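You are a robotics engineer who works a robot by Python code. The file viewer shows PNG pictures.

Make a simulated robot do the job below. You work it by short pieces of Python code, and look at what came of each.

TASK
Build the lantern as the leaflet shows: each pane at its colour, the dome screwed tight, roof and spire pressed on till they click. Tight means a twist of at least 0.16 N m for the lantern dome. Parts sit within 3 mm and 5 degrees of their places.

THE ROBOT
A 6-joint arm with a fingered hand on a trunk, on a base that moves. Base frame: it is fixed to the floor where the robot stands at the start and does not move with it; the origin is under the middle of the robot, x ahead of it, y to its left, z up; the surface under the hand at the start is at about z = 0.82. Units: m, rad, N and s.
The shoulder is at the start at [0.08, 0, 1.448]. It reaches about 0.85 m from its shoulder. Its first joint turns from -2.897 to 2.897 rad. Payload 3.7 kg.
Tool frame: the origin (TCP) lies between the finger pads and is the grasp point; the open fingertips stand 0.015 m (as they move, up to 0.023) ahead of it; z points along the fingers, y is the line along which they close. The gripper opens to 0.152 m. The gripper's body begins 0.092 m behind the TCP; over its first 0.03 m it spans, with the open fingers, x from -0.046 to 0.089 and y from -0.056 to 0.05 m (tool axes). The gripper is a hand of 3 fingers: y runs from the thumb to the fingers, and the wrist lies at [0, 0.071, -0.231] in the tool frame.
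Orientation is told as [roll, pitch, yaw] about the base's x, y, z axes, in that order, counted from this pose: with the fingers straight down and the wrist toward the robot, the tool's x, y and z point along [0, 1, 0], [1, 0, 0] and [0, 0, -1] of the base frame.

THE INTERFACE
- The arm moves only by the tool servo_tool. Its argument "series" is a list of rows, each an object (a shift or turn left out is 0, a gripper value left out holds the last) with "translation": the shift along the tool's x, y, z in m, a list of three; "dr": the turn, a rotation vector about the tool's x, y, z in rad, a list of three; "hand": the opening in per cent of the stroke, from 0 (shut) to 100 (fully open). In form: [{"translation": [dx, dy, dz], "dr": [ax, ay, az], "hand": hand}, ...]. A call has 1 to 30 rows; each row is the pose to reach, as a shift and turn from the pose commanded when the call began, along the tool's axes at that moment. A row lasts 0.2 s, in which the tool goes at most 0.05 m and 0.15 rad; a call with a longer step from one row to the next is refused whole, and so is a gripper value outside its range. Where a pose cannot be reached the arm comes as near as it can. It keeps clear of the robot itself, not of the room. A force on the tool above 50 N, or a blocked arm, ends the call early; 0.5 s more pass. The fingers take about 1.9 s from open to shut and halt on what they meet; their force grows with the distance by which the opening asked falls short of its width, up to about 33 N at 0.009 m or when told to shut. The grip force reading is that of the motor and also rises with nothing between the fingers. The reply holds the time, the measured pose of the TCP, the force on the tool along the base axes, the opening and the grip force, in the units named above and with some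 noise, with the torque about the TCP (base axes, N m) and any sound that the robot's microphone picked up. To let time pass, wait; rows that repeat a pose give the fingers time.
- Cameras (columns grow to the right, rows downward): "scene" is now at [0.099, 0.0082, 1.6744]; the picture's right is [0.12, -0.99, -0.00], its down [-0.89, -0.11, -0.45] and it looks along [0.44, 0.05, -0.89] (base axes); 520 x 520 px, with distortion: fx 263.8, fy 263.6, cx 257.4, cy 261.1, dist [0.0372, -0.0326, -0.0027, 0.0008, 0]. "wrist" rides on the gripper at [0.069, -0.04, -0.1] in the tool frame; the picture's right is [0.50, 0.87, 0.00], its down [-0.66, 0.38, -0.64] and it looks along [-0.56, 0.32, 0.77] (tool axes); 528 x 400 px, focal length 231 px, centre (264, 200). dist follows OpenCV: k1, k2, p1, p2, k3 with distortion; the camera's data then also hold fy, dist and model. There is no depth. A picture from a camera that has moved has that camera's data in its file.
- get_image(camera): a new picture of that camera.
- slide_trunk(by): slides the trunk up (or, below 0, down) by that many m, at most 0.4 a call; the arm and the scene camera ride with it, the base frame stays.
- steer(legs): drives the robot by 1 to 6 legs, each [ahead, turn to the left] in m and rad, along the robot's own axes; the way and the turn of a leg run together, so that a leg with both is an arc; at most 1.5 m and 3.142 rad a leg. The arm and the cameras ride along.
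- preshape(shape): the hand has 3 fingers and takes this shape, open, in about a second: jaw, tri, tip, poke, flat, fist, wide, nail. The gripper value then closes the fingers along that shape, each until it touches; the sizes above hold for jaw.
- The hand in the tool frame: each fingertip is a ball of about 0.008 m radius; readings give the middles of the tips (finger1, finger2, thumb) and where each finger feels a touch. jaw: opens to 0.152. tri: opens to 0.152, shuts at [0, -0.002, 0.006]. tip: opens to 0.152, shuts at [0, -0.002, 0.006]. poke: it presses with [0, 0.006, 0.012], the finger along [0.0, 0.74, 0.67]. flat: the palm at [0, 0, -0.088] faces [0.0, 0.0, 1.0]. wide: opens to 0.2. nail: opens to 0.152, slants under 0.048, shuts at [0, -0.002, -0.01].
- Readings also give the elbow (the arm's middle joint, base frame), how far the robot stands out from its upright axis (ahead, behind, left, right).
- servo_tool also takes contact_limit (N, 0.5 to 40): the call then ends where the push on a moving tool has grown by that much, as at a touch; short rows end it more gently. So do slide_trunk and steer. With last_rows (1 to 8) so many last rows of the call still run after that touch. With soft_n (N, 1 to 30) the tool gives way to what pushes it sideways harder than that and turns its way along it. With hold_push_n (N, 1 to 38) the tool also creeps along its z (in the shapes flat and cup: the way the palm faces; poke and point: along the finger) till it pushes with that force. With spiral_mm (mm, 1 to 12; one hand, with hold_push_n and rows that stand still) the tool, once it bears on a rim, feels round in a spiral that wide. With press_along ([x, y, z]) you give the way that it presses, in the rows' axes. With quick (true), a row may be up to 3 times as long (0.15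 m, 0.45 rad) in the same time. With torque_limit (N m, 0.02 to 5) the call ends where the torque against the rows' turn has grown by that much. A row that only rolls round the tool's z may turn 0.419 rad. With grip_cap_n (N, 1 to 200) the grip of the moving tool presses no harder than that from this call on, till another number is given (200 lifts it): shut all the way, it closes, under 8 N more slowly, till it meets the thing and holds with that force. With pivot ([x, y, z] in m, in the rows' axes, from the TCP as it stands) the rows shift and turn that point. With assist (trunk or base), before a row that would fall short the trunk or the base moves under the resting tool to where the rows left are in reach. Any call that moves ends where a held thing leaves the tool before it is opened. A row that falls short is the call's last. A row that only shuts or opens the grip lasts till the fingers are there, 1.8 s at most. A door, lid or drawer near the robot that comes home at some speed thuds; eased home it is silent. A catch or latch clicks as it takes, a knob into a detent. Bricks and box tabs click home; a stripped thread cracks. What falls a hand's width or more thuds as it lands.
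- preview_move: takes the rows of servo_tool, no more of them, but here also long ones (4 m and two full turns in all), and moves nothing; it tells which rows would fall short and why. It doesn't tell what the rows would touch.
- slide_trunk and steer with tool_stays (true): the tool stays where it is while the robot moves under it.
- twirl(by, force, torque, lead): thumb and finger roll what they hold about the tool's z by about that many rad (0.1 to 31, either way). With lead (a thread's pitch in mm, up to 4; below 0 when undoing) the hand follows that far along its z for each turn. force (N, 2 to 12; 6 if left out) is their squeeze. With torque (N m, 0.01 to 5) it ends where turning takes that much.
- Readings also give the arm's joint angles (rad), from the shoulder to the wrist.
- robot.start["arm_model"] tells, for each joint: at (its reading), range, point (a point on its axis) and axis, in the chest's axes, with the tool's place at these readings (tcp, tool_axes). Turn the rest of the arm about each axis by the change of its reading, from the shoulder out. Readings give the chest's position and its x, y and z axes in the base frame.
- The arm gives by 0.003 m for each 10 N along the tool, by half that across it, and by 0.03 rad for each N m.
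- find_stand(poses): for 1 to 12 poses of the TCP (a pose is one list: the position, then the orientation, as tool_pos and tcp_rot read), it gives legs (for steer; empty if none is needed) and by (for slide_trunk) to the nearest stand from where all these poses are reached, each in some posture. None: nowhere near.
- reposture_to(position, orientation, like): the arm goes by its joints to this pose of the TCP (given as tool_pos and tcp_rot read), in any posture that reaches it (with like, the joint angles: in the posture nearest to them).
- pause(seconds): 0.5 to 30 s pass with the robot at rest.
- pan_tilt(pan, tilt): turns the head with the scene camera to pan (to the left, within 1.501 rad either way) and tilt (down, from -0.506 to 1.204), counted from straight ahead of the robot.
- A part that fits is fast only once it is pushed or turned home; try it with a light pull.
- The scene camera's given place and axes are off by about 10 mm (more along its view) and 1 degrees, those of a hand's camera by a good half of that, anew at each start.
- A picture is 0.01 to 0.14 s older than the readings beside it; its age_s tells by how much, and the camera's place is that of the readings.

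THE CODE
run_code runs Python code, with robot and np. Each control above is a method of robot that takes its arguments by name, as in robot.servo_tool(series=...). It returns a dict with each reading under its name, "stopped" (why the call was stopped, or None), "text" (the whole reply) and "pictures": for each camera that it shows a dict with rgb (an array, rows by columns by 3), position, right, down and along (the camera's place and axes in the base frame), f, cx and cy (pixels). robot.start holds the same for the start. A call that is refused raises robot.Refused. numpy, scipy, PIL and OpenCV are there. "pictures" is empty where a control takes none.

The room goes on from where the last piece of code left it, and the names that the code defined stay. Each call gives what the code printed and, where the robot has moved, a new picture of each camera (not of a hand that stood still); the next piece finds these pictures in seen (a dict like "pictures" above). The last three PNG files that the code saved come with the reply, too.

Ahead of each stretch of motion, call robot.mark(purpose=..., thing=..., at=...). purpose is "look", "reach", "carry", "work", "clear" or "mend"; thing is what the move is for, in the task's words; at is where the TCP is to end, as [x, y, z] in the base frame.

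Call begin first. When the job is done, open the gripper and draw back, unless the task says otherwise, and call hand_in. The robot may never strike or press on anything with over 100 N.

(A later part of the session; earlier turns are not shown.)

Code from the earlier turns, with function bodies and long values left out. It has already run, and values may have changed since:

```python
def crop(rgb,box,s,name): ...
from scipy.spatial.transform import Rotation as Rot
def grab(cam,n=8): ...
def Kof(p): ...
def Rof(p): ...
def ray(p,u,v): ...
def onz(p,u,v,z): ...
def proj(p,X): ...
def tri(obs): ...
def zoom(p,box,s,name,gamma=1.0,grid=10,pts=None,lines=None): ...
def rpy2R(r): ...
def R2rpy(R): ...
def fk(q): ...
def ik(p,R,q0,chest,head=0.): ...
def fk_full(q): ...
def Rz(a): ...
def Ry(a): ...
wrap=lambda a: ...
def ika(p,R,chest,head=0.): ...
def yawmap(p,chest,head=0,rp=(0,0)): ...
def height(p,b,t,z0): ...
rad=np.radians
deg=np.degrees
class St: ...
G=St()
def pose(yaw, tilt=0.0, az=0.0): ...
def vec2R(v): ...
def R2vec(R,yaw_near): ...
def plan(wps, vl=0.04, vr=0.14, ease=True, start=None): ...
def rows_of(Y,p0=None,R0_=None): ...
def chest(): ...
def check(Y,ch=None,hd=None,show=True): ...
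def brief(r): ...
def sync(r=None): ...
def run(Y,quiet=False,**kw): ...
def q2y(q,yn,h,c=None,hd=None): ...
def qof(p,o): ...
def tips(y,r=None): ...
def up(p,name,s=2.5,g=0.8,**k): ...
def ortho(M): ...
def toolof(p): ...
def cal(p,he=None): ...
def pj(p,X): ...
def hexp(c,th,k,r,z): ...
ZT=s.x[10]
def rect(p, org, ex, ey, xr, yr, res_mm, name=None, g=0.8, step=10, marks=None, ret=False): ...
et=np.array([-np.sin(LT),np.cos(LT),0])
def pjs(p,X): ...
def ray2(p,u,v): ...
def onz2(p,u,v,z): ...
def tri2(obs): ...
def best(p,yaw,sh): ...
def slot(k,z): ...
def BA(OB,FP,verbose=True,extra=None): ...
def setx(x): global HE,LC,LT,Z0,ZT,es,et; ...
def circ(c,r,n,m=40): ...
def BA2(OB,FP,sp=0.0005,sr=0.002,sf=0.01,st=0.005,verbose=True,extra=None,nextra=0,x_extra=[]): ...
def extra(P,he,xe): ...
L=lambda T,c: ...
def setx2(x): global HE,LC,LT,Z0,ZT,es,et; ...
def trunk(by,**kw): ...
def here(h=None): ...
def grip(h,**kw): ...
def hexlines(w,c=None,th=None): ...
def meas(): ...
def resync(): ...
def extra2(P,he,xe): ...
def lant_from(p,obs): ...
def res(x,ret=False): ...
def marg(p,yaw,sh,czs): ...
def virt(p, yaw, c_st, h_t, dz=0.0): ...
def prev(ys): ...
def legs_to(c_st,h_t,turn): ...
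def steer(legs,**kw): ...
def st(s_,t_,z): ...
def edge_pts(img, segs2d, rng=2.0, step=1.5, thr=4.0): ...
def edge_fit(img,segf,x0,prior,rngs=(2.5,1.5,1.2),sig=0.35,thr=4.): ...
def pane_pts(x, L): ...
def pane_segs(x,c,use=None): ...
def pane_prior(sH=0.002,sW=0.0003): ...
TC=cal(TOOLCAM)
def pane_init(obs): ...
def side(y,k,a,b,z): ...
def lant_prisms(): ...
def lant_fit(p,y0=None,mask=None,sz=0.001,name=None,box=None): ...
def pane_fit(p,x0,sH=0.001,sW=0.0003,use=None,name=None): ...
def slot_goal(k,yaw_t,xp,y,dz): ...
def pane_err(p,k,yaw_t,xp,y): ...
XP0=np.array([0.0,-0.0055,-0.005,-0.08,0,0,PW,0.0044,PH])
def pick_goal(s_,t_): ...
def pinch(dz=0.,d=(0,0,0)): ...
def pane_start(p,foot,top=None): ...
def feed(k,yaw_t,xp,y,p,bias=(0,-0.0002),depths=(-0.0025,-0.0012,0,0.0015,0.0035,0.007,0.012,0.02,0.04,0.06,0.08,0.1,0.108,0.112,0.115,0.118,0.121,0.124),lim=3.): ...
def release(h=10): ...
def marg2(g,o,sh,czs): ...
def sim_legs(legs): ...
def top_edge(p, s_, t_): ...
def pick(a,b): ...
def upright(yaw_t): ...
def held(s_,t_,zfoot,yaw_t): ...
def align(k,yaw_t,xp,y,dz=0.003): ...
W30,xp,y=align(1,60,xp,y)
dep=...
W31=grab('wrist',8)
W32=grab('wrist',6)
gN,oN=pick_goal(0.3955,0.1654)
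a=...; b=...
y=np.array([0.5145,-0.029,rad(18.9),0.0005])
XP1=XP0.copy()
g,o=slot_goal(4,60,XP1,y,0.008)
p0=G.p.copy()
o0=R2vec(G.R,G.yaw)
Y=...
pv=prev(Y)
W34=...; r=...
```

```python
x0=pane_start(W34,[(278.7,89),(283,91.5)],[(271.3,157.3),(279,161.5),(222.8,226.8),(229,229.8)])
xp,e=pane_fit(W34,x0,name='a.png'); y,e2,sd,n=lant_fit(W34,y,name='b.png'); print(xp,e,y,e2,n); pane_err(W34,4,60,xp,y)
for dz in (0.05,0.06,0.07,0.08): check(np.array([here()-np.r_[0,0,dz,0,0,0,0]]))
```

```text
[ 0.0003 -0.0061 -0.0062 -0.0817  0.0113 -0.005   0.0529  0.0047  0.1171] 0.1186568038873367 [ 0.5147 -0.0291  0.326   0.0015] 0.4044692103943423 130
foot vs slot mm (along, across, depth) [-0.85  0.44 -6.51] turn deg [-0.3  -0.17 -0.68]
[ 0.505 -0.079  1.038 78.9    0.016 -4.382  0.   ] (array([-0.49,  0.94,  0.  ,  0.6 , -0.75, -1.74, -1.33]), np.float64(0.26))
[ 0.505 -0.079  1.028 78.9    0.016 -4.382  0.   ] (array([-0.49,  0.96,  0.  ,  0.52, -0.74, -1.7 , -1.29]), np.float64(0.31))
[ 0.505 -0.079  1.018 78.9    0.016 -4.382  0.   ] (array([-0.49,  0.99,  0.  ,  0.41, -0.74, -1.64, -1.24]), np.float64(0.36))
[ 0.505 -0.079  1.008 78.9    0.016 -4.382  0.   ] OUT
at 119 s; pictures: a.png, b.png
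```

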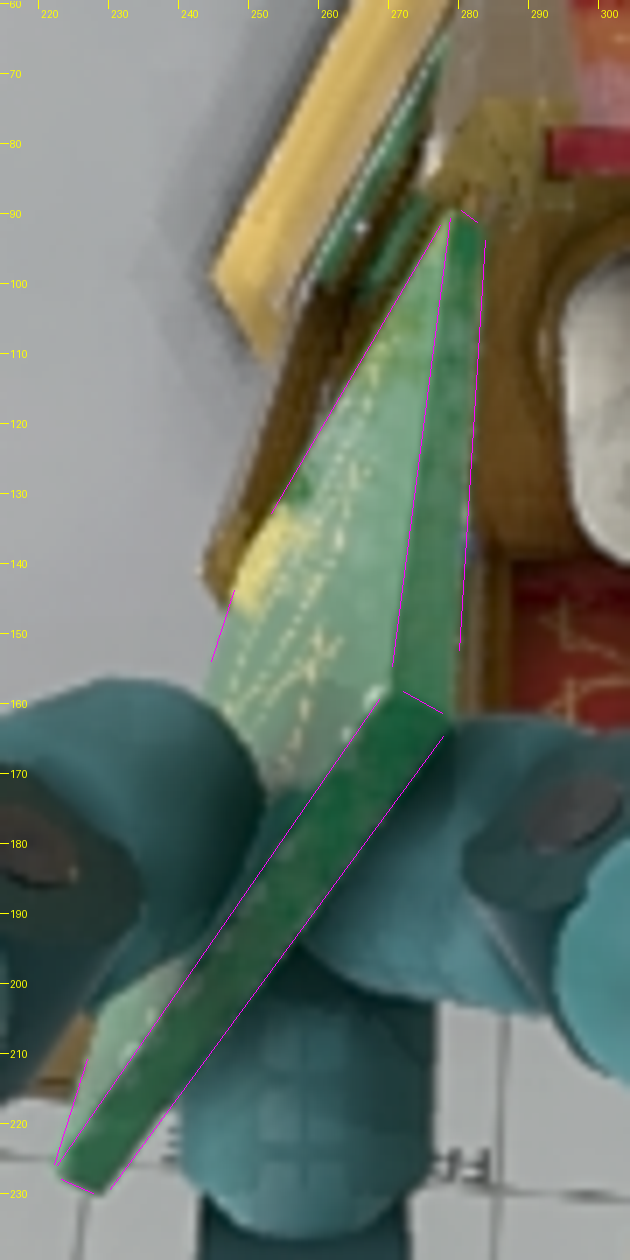

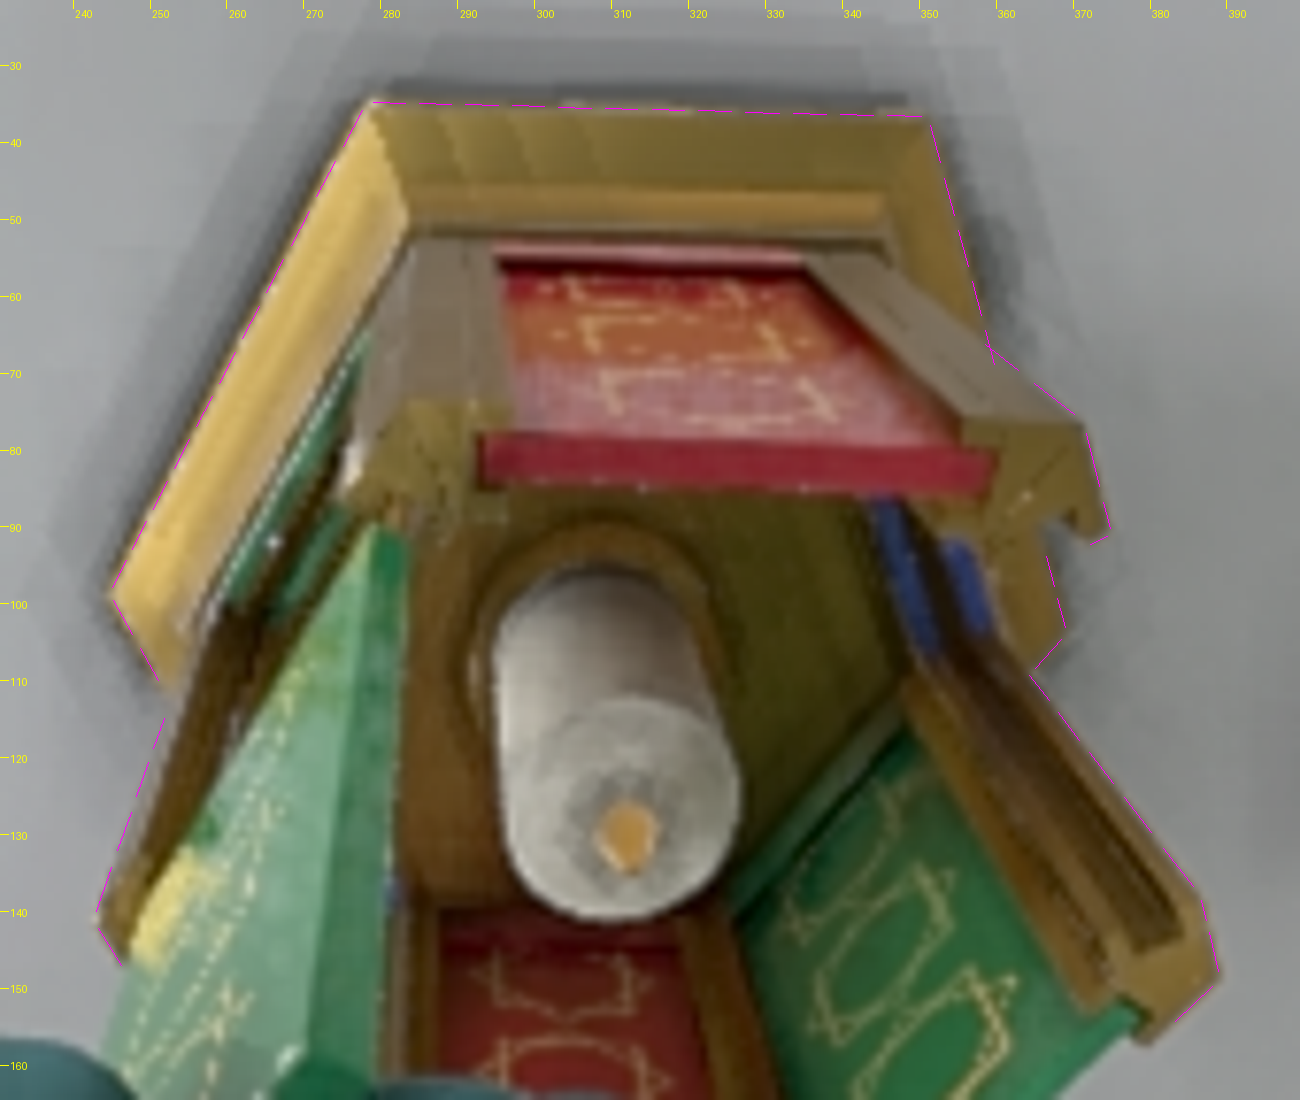

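```python
W35,xp,y=align(4,60,xp,y,0.0025)
d,rv=pane_err(W35,4,60,xp,y)
if abs(d[0])<0.002 and abs(d[1])<0.002 and np.abs(rv).max()<0.015:
    r,dep=feed(4,60,xp,y,W35,depths=(-0.002,-0.001,0,0.0015,0.0035,0.007,0.012,0.02,0.035,0.05))
    if not r['stopped']:
        z1=meas()[0][2]
        r=robot.slide_trunk(by=-(0.124-dep),contact_limit=3); G.last=r; print(r['text']); resync(); dep=dep+z1-G.p[2]; print('depth',dep)
W36=grab('wrist',8); zoom(W36,(180,60,390,260),6,'b.png',0.8)
```

```text
margin 0.11856666193135701
[ 0.0007 -0.0062 -0.0065 -0.0817  0.0122 -0.0063  0.053   0.0047  0.1169] 0.12662818410690382 [ 0.5146 -0.0296  0.325   0.0012] 0.4401012598210599
foot vs slot mm (along, across, depth) [ 0.48  0.45 -3.66] turn deg [-0.33  0.37 -0.34]
foot vs slot mm (along, across, depth) [ 0.48  0.45 -3.66] turn deg [-0.33  0.37 -0.34]
foot vs slot mm (along, across, depth) [ 0.48  0.45 -3.66] turn deg [-0.33  0.37 -0.34]
margin 0.1297666830370785
stopped : None | t : 123.4 | tool_pos : [0.5062, -0.0792, 1.0307] | tcp_rot : [-0.005, 0.076, 1.372] | ft_force : [-0.9, -0.4, -0.7] | wrist_torque : [0.03, 0.0, 0.01] | gripper_width : 0.0058 | grip_force : 10.1 | fingertips : [[0.0061, 0.0045, 0.0052], [-0.0061, 0.0039, 0.0032], [0.0004, -0.0129, 0.0069]] | touch : [[0.004, 0.0004, 0.0053], [-0.0043, 0.0004, 0.0052], [-0.0008, -0.0069, 0.0059]] | joint angles : [-0.485, 0.993, 0.0, 0.463, -0.74, -1.688, -1.274] | joints allow a turn about the tool's z of : [0.0, -1.571] | trunk travel left (down, up) : [-0.837, 0.003] | robot x, y, heading : [-0.1124, -0.0154, -0.385] | chest position : [-0.1098, -0.0175, 1.477] | 
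err mm [0.6 0.2 1. ]
depth reached 0.0513
t: 128.1
tool_pos: [0.5046, -0.0779, 0.9647]
tcp_rot: [-0.005, 0.078, 1.37]
ft_force: [0.1, -0.2, 0.4]
wrist_torque: [-0.02, 0.03, 0.03]
gripper_width: 0.0057
grip_force: 10.6
shape: jaw
fingertips: [[0.0061, 0.0045, 0.0052], [-0.0061, 0.0039, 0.0032], [0.0004, -0.0129, 0.0069]]
touch: [[0.004, 0.0002, 0.0059], [-0.0036, -0.0002, 0.0041], [0.0, -0.0066, 0.0054]]
joint angles: [-0.485, 0.981, 0.0, 0.492, -0.742, -1.7, -1.285]
elbow: [0.2669, -0.0198, 1.2513]
trunk travel left (down, up): [-0.772, 0.068]
robot x, y, heading: [-0.1124, -0.0154, -0.385]
stands out: [0.645, 0.268, 0.322, 0.304]
chest position: [-0.1118, -0.0167, 1.4095]
chest axes: [[0.9256, -0.3786, 0.0], [0.3786, 0.9256, -0.0002], [0.0, 0.0001, 1.0]]
head pan, tilt: [0.12, 1.107]
stopped: the force on the tool changed by as much as was asked; the commanded pose is now the measured one
depth 0.1159206200007642
at 128 s; pictures: scene, wrist, a.png, b.png
```

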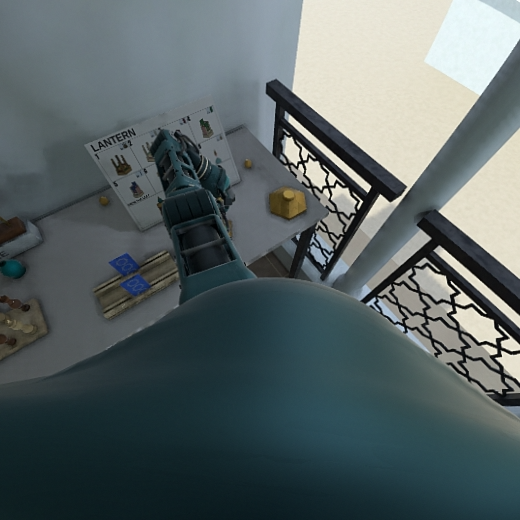

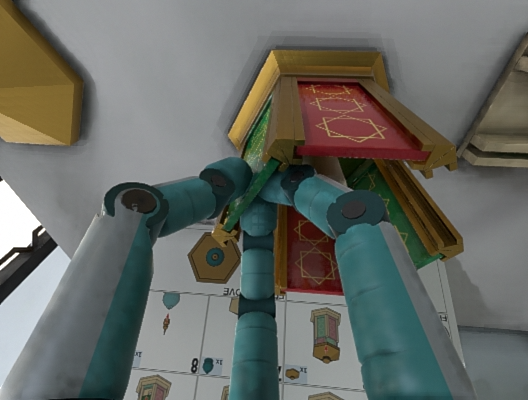

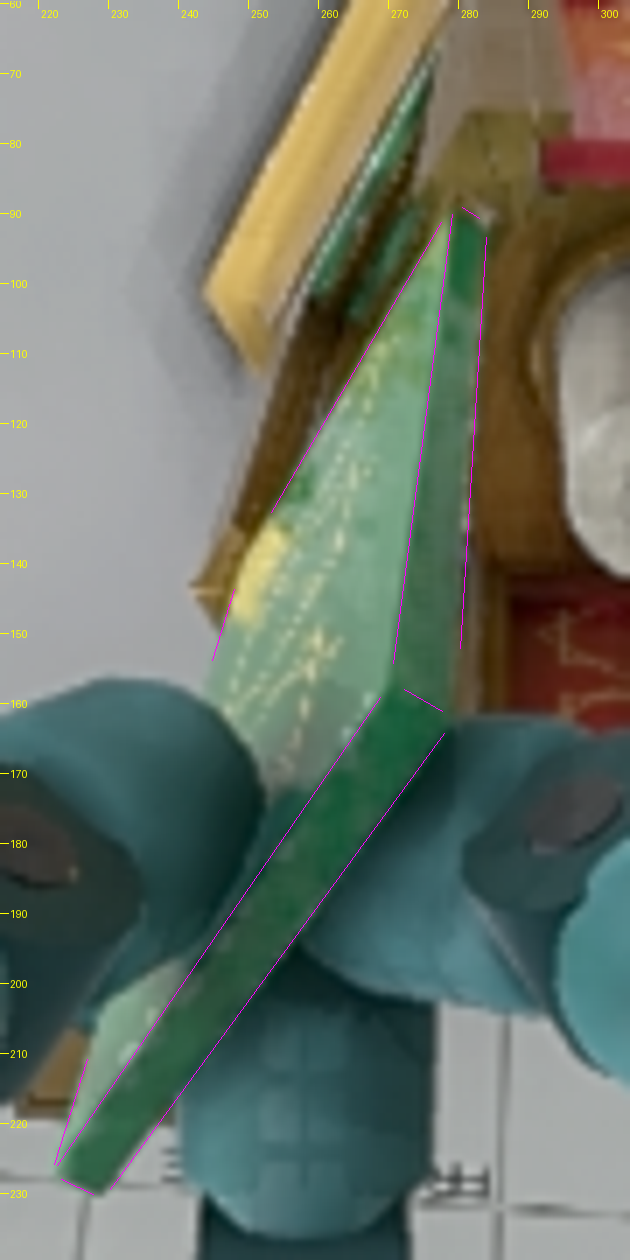

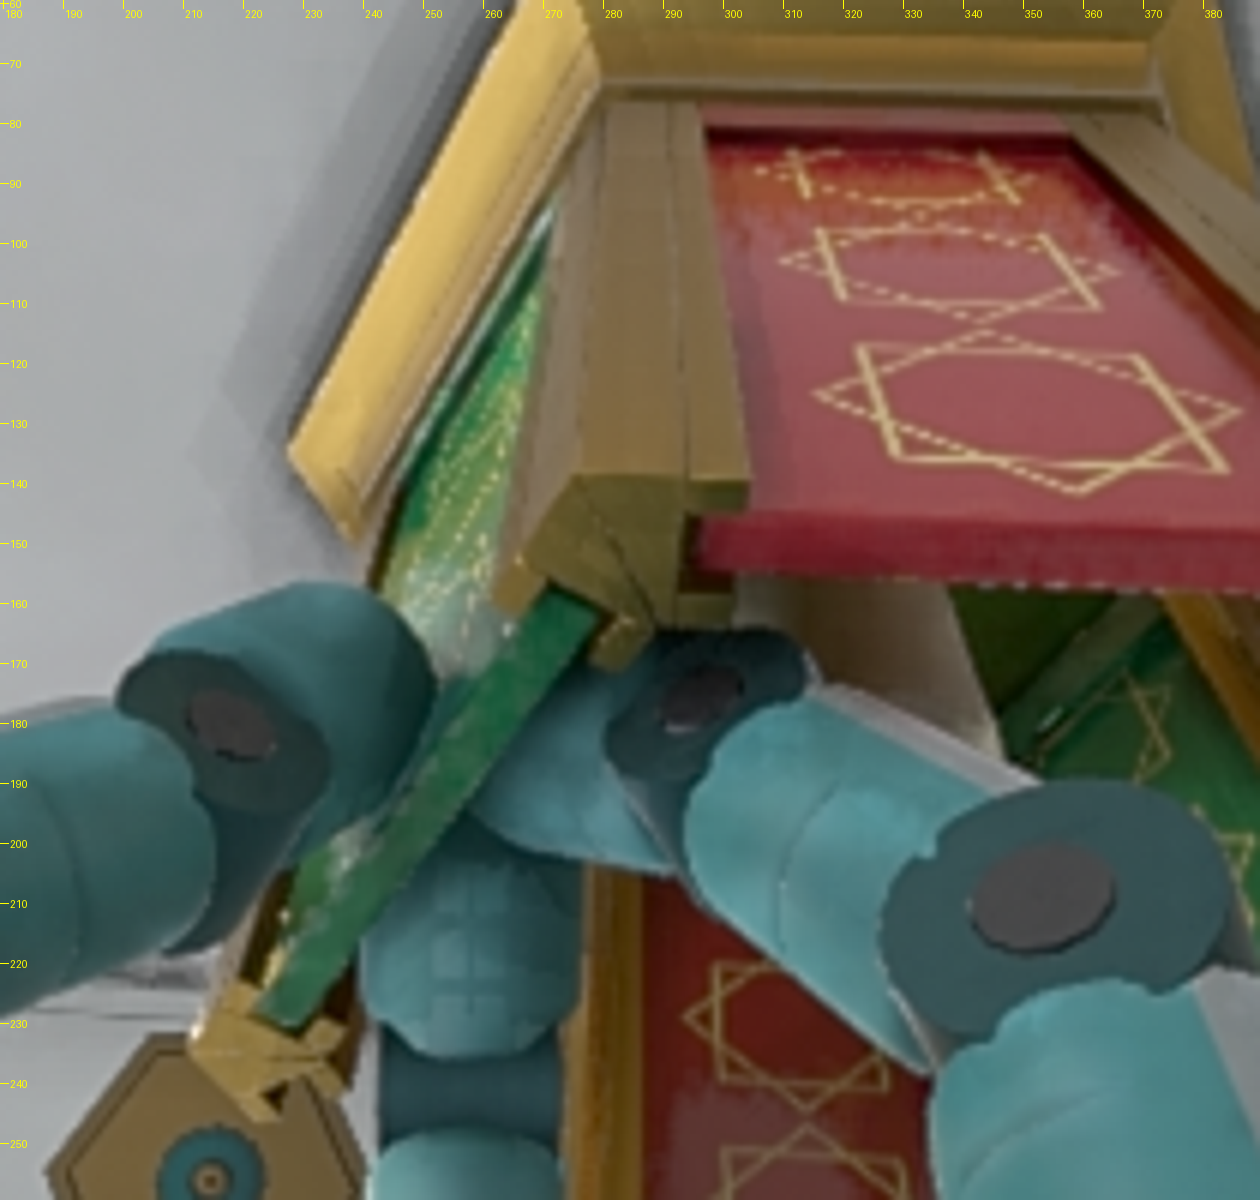

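```python
robot.mark(purpose='clear',thing='green pane',at=[G.p[0],G.p[1],1.005])
o=release(10)
r=run(plan([(G.p+[0,0,0.035],o,12)],vl=0.02),quiet=True)
W37=grab('wrist',6); zoom(W37,(180,20,460,280),4.5,'b.png',0.8)
gB,oB=pick_goal(0.4758,0.085)
robot.mark(purpose='reach',thing='blue pane',at=gB.tolist())
Y=plan([(st(0.455,-0.16,1.015),upright(95),18),(gB+[0,0,0.055]-0.03*et,upright(165),24),(gB+[0,0,0.028],oB,25)]); print(check(Y,show=False)); pv=prev(Y); print(pv)
if 'every row' in pv:
    r=run(Y); W38=grab('wrist',10); a,b,dz=top_edge(W38,0.4758,0.085)
```

```text
stopped : None | t : 129.6 | tool_pos : [0.5046, -0.078, 0.9644] | tcp_rot : [-0.005, 0.075, 1.372] | ft_force : [-0.2, 0.6, 0.2] | mean force : [-0.2, 0.36, 0.52] | wrist_torque : [0.03, 0.04, -0.04] | gripper_width : 0.016 | grip_force : 0.0 | fingertips : [[0.0128, 0.0066, 0.0052], [-0.0128, 0.0078, 0.0063], [-0.0001, -0.0158, 0.006]] | joint angles : [-0.485, 0.981, 0.0, 0.489, -0.742, -1.698, -1.285] | joints allow a turn about the tool's z of : [0.0, -1.571] | trunk travel left (down, up) : [-0.772, 0.068] | robot x, y, heading : [-0.1124, -0.0154, -0.385] | chest position : [-0.1117, -0.0168, 1.4095] | 
err mm [-0.1  1.2  0.2]
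0.12107746331844638
every row is in reach

stopped : None | t : 134.6 | tool_pos : [0.4189, 0.2347, 0.9707] | tcp_rot : [0.002, 0.081, -2.809] | ft_force : [-0.3, -0.2, 0.0] | wrist_torque : [0.0, 0.03, -0.02] | gripper_width : 0.036 | grip_force : 0.2 | fingertips : [[0.0232, 0.0129, 0.0075], [-0.0233, 0.0125, 0.0059], [0.0004, -0.0263, 0.0055]] | joint angles : [-0.983, 0.497, 0.0, 1.466, -0.197, -1.208, -2.883] | joints allow a turn about the tool's z of : [2.094, 0.0] | trunk travel left (down, up) : [-0.772, 0.068] | robot x, y, heading : [-0.1124, -0.0154, -0.385] | chest position : [-0.1119, -0.0168, 1.4095] | 
err mm [0.8 1.4 0.6]
top edge s,t 0.4761319704294359 0.08390275493463233 [ 0.0003 -0.0011  0.0016  0.0001] 0.05840076226381173
at 135 s; pictures: scene, wrist, b.png, a.png
```

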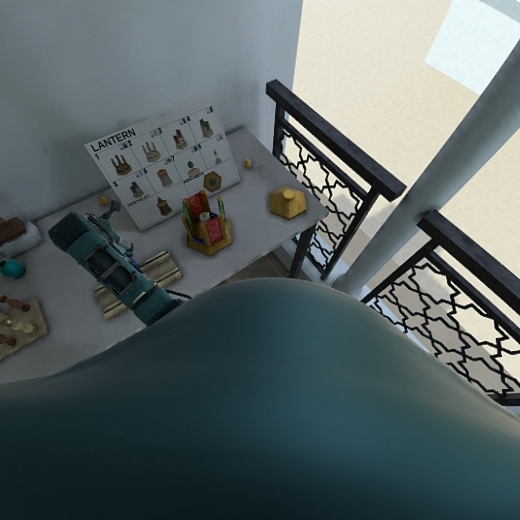

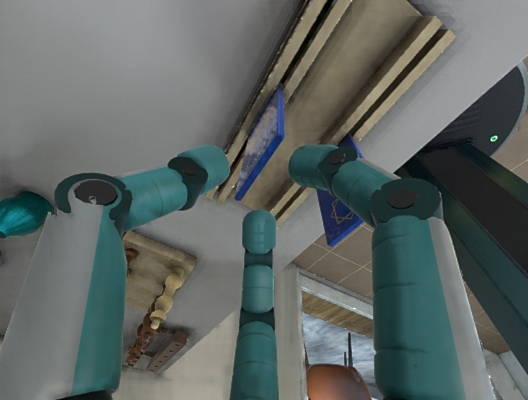

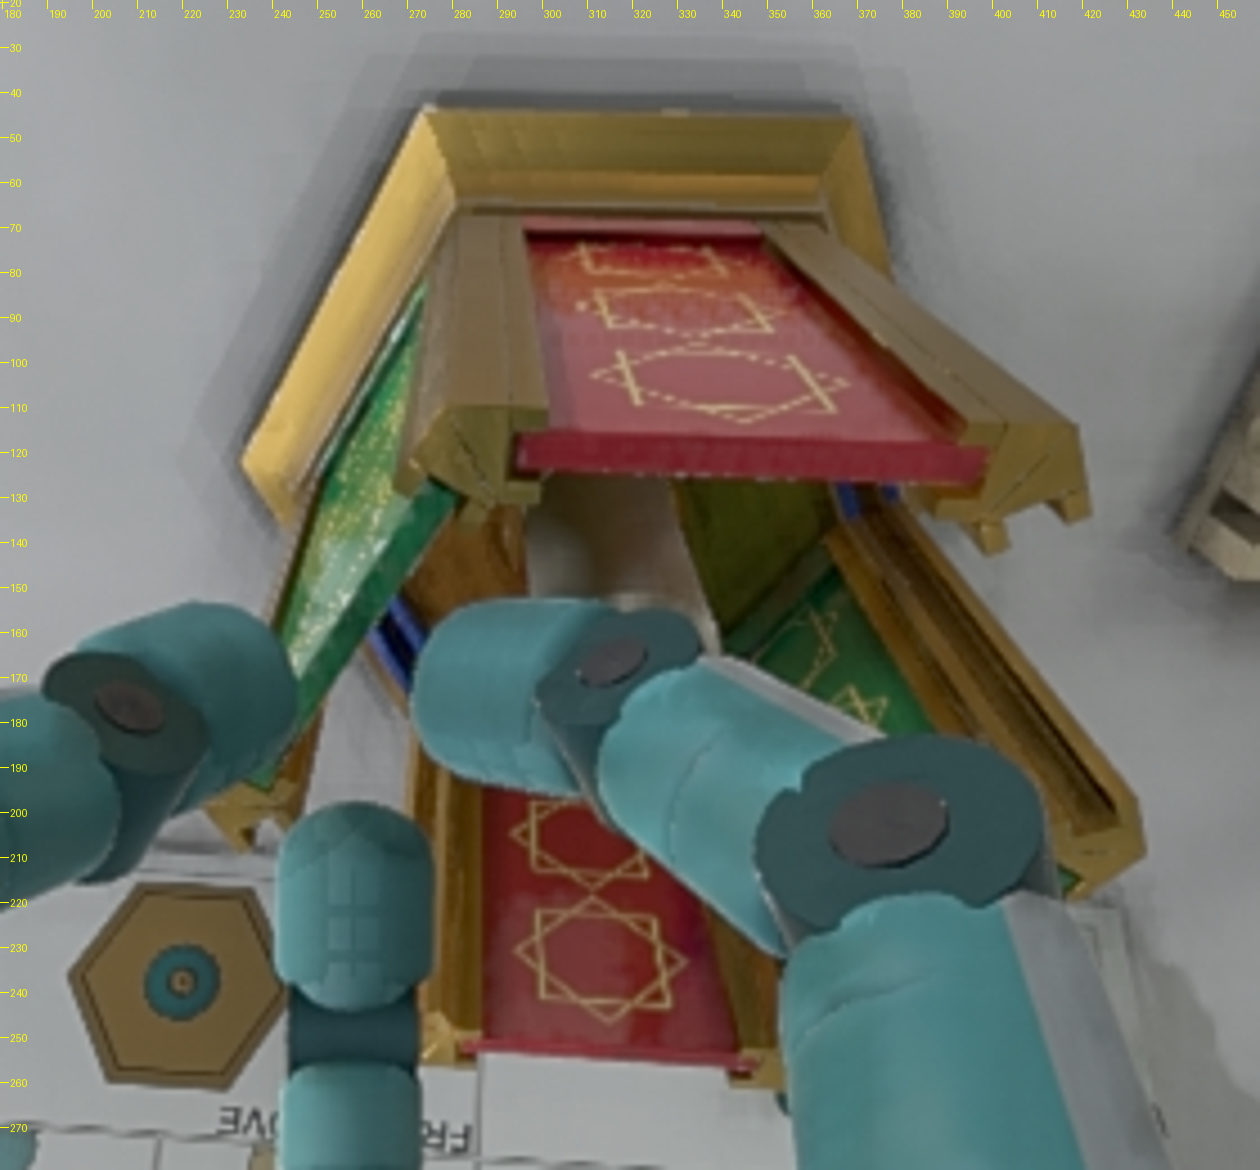

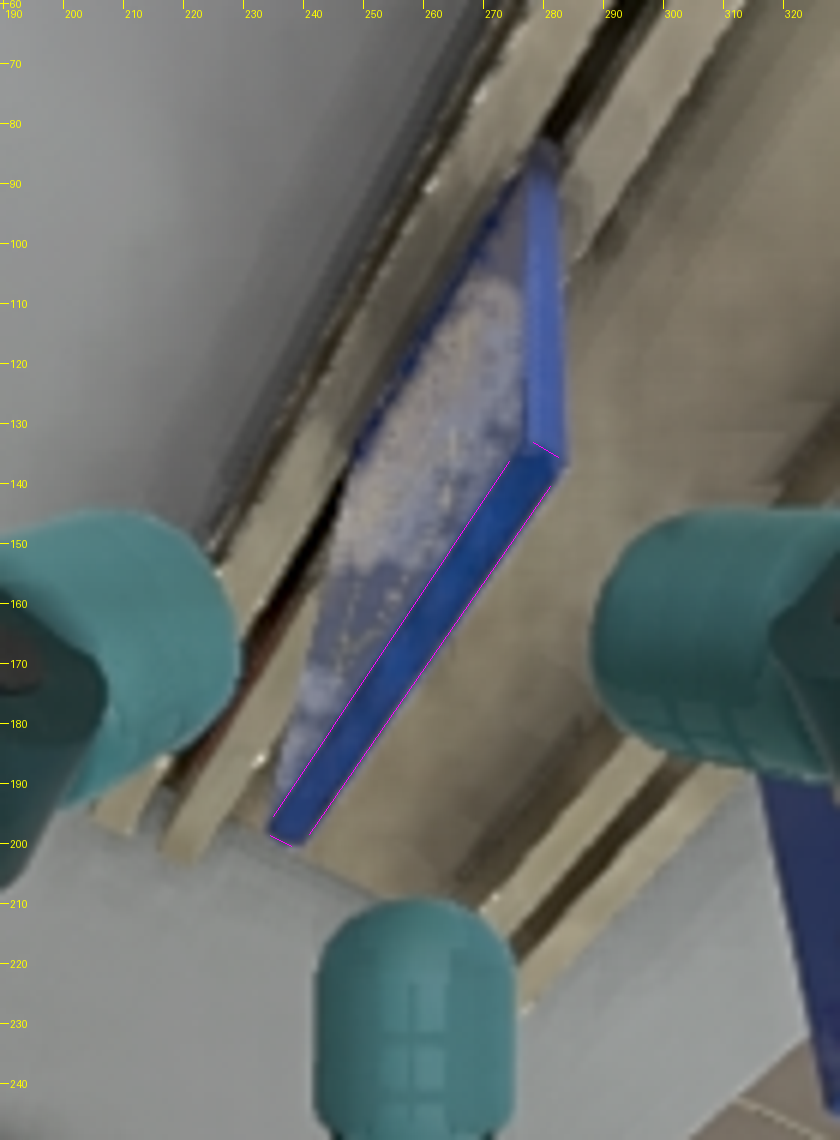

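```python
r=pick(a,b)
y=np.array([0.5146,-0.0293,rad(18.75),0.001])
g,o=slot_goal(5,120,XP1,y,0.007); p0=G.p.copy(); o0=R2vec(G.R,G.yaw)
Y=plan([(p0+[0,0,0.028],o0,0),held(0.478,0.065,0.93,172),held(0.487,-0.02,0.98,155),held(0.5,-0.16,0.986,130),(g,o,0)],vl=0.035,vr=0.11)
print(check(Y,show=False),len(Y)); pv=prev(Y); print(pv)
if 'every row' in pv and r['grip_force']>7 and r['gripper_width']>0.0015:
    robot.mark(purpose='carry',thing='blue pane',at=[g[0],g[1],0.965])
    r=run(Y)
    W39=grab('wrist',16)
    xp,e=pane_fit(W39,XP1,name='a.png'); xp,e=pane_fit(W39,xp,name='a.png'); y,e2,sd,n=lant_fit(W39,y,name='b.png'); print(xp,e,y,e2,n); pane_err(W39,5,120,xp,y)
```

```text
0.12254097328949864
stopped : None | t : 137.3 | tool_pos : [0.4182, 0.232, 0.9426] | tcp_rot : [0.0, 0.081, -2.811] | ft_force : [0.9, -0.5, -0.4] | mean force : [-0.02, 0.24, 0.28] | wrist_torque : [0.01, -0.01, -0.03] | gripper_width : 0.0058 | grip_force : 10.0 | fingertips : [[0.0087, 0.005, 0.0045], [-0.008, 0.0047, 0.0054], [0.0004, -0.0131, 0.0074]] | touch : [[0.0093, -0.002, 0.0057], [-0.0068, -0.0021, 0.006], [-0.0003, -0.0074, 0.0058]] | joint angles : [-0.979, 0.473, 0.0, 1.401, -0.204, -1.121, -2.864] | joints allow a turn about the tool's z of : [1.92, 0.0] | trunk travel left (down, up) : [-0.772, 0.068] | robot x, y, heading : [-0.1124, -0.0154, -0.385] | chest position : [-0.1117, -0.0167, 1.4095] | 
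err mm [-0.6 -0.4  0.5]
0.11852156924557367 15
every row is in reach

stopped : None | t : 140.8 | tool_pos : [0.5511, -0.065, 1.0895] | tcp_rot : [-0.016, 0.068, 2.413] | ft_force : [-0.2, -0.7, -1.3] | wrist_torque : [0.0, -0.01, -0.01] | gripper_width : 0.0062 | grip_force : 10.4 | fingertips : [[0.0066, 0.0042, 0.0038], [-0.0071, 0.0041, 0.0046], [0.0002, -0.0119, 0.0062]] | touch : [[0.0058, -0.0011, 0.0045], [-0.0054, -0.0013, 0.006], [0.0001, -0.0071, 0.0071]] | joint angles : [-0.459, 0.852, 0.0, 1.251, -0.511, -1.511, -2.464] | joints allow a turn about the tool's z of : [1.047, -0.524] | trunk travel left (down, up) : [-0.772, 0.068] | robot x, y, heading : [-0.1124, -0.0154, -0.385] | chest position : [-0.1117, -0.0168, 1.4095] | 
err mm [-1.8 -2.9  1.6]
[ 0.0003 -0.0057 -0.0066 -0.0704 -0.0002  0.0103  0.053   0.0047  0.1166] 0.13897022026000672 [ 0.5139 -0.0293  0.3302  0.0002] 0.37934029311181366 135
foot vs slot mm (along, across, depth) [-0.4   0.63 -8.66] turn deg [-0.19 -0.92  1.04]
at 141 s; pictures: scene, wrist, a.png, b.png
```

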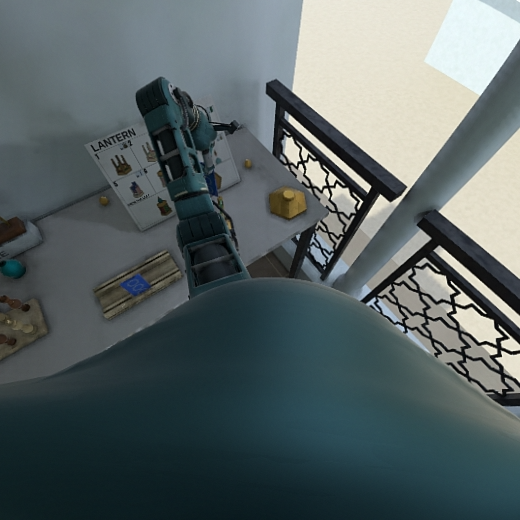

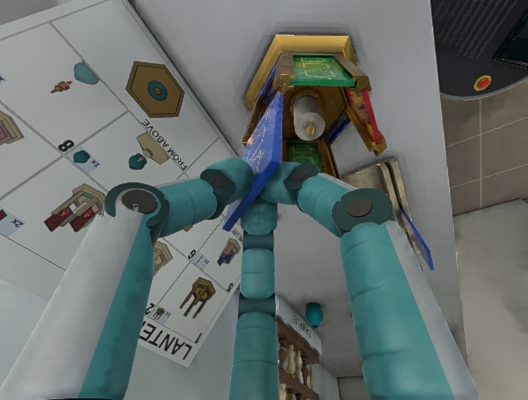

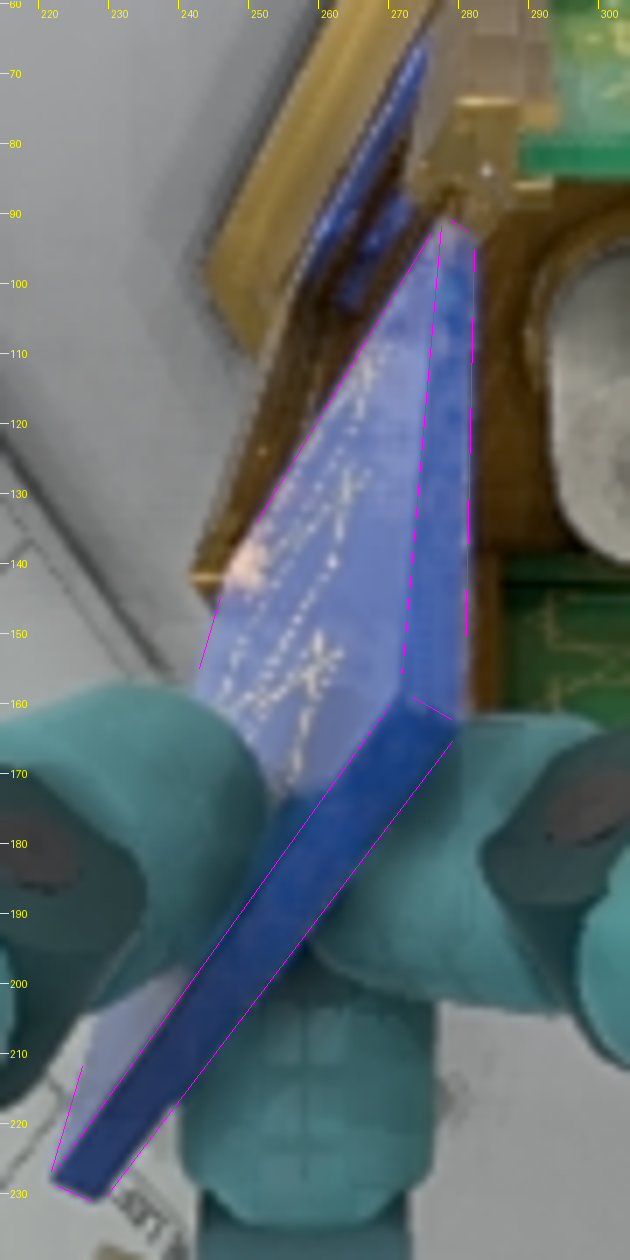

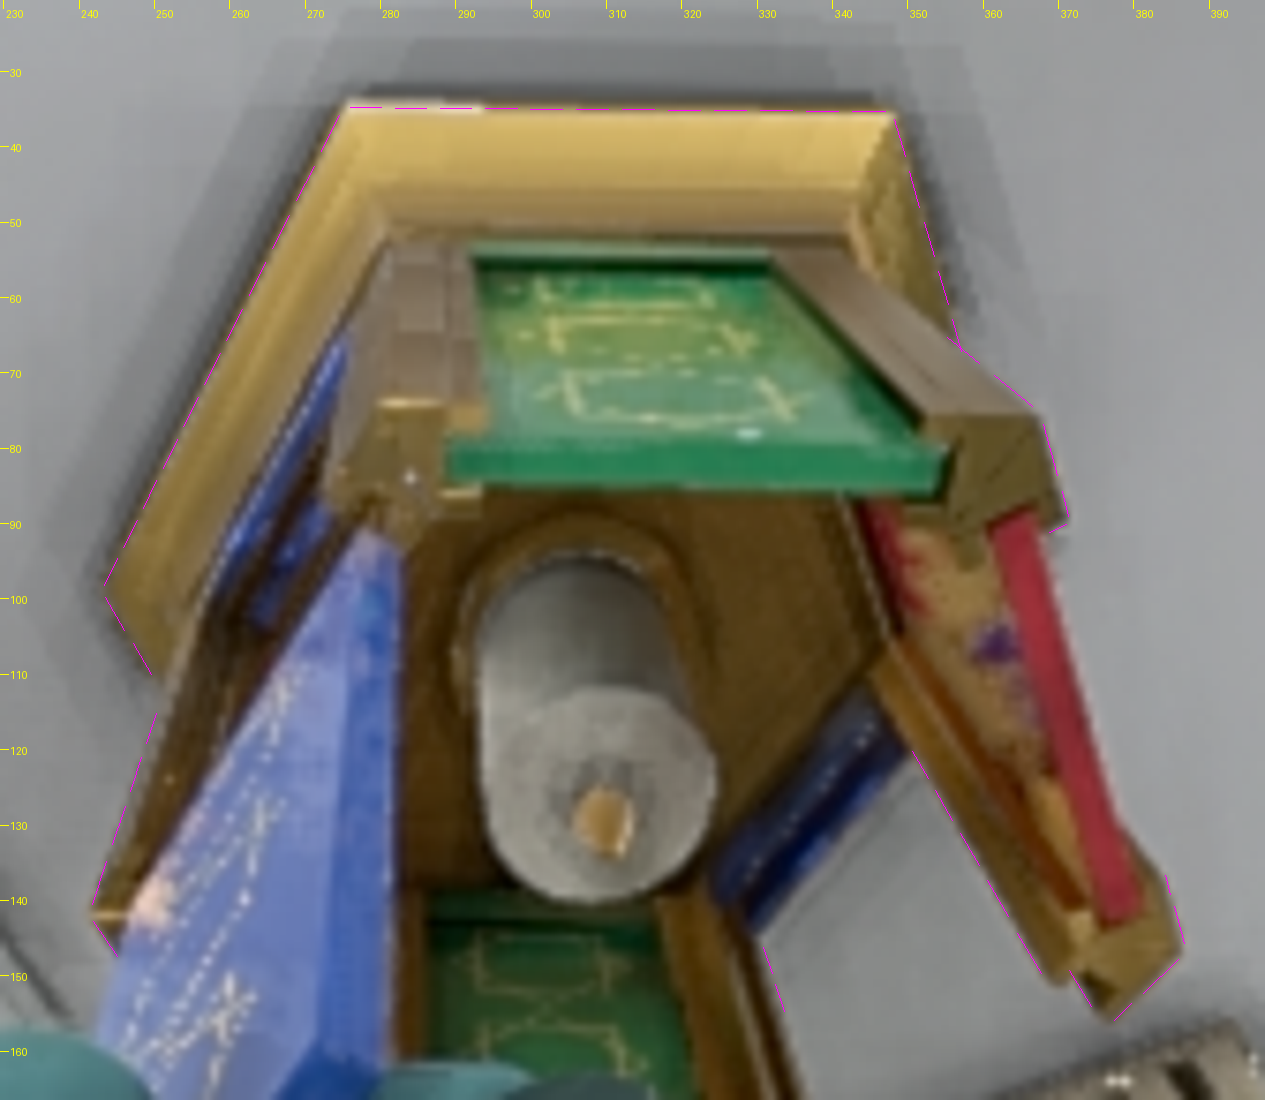

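```python
W40,xp,y=align(5,120,xp,y,0.0025)
d,rv=pane_err(W40,5,120,xp,y)
if abs(d[0])<0.002 and abs(d[1])<0.002 and np.abs(rv).max()<0.015:
    r,dep=feed(5,120,xp,y,W40,depths=(-0.002,-0.001,0,0.0015,0.0035,0.007,0.012,0.02,0.04,0.06,0.08,0.1,0.108,0.112,0.115,0.118,0.121,0.124))
W41=grab('wrist',8); zoom(W41,(180,60,390,260),6,'b.png',0.8)
```

```text
margin 0.5024213586121935
[-0.     -0.0057 -0.0063 -0.0698  0.0052  0.0151  0.053   0.0048  0.1168] 0.1629918598781977 [ 0.5145 -0.0288  0.3271  0.0019] 0.38305187181515593
foot vs slot mm (along, across, depth) [ 0.3  -0.05 -2.1 ] turn deg [0.33 0.11 0.21]
foot vs slot mm (along, across, depth) [ 0.3  -0.05 -2.1 ] turn deg [0.33 0.11 0.21]
foot vs slot mm (along, across, depth) [ 0.3  -0.05 -2.1 ] turn deg [0.33 0.11 0.21]
margin 0.5201709025511476
t: 146.8
tool_pos: [0.5529, -0.063, 1.003]
tcp_rot: [0.001, 0.075, 2.433]
ft_force: [-0.3, -0.6, -1.8]
wrist_torque: [-0.03, 0.0, 0.02]
gripper_width: 0.0056
grip_force: 9.8
shape: jaw
fingertips: [[0.0068, 0.0046, 0.0049], [-0.0071, 0.0041, 0.0046], [0.0002, -0.0119, 0.0062]]
touch: [[0.0045, 0.0005, 0.0052], [-0.0041, -0.0011, 0.0056], [-0.0002, -0.0066, 0.0062]]
joint angles: [-0.466, 0.771, 0.0, 1.079, -0.541, -1.288, -2.353]
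elbow: [0.2249, -0.0257, 1.1906]
joints allow a turn about the tool's z of: [0.873, -0.524]
trunk travel left (down, up): [-0.77, 0.07]
robot x, y, heading: [-0.1124, -0.0154, -0.385]
stands out: [0.688, 0.268, 0.304, 0.304]
chest position: [-0.1119, -0.0171, 1.4095]
chest axes: [[0.9256, -0.3785, -0.0001], [0.3785, 0.9256, 0.0001], [0.0, -0.0002, 1.0]]
head pan, tilt: [0.12, 1.107]
stopped in row 12: the force on the tool changed by as much as was asked; the commanded pose now lies on the row's line, as far along as the tool got
depth reached 0.0791
at 147 s; pictures: scene, wrist, a.png, b.png
```

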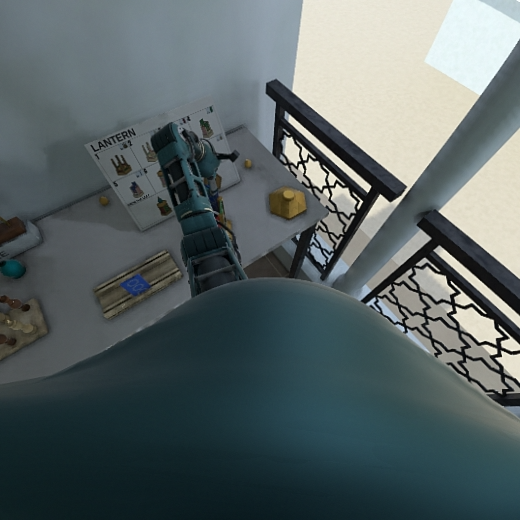

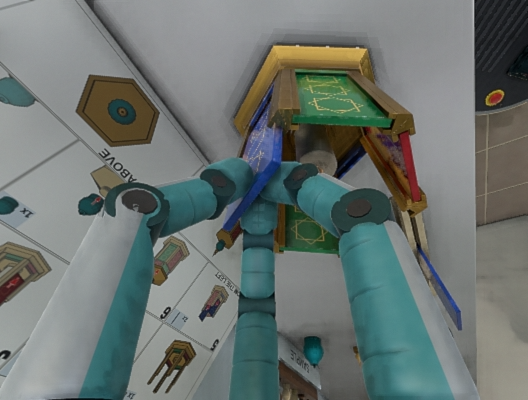

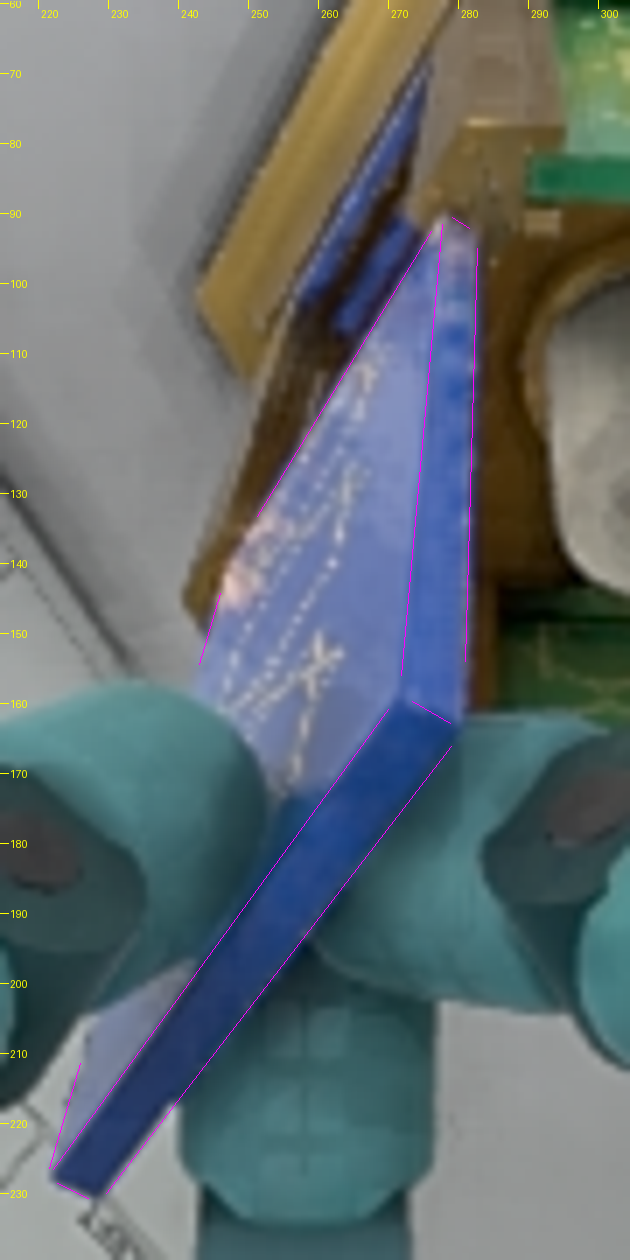

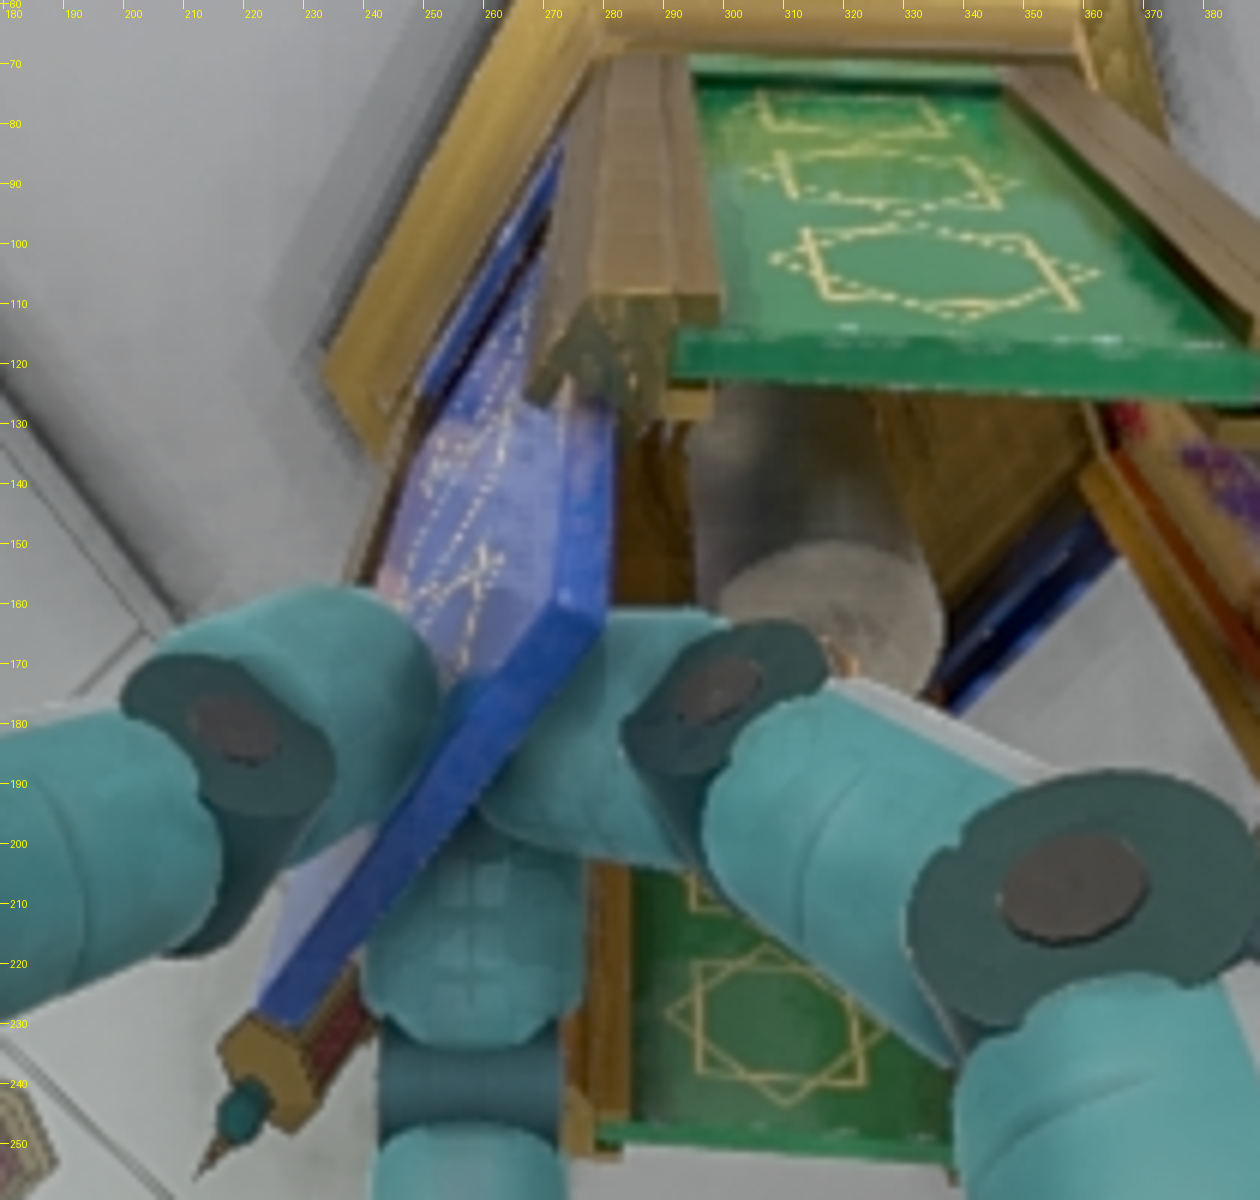

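```python
xp2,e=pane_fit(W41,xp,use=(0,1,2,3,8)); y2,e2,sd,n=lant_fit(W41,y,name='a.png'); print(xp2,e,y2,e2,n)
def top_err(p,k,yaw_t,xp,y,ztool=None):
    t,R=toolof(p); Rd=pose(deg(y[2])+yaw_t); 
    top=xp[:3]
    if ztool is not None: top=TC['position']+(top-TC['position'])*(ztool-TC['position'][2])/(top[2]-TC['position'][2])
    d=Rd.T@(t+R@top-side(y,k,0,0.056,ZT)); print('top vs slot mm',(d*1000).round(2),'yaw',deg(Rot.from_matrix(Rd.T@R@Rot.from_rotvec(xp[3:6]).as_matrix()).as_rotvec()).round(2)); return d
d=top_err(W41,5,120,xp2,y2,xp[2]); d=top_err(W41,5,120,xp,y2); top_err(W40,5,120,xp,y)
print(toolof(W41)[0]-toolof(W40)[0])
```

```text
[ 0.001  -0.0062 -0.008  -0.0573  0.032   0.0015  0.053   0.0045  0.117 ] 0.15703741391675677 [ 0.5148 -0.0298  0.3305  0.    ] 0.3502264352706366 131
top vs slot mm [ -0.01   0.63 -39.56] yaw [ 1.08  1.77 -0.35]
top vs slot mm [  0.32   0.56 -39.56] yaw [0.36 0.21 0.37]
top vs slot mm [   0.08    0.61 -118.93] yaw [0.33 0.11 0.21]
[ 0.0003 -0.0011 -0.0812]
at 147 s; pictures: a.png
```

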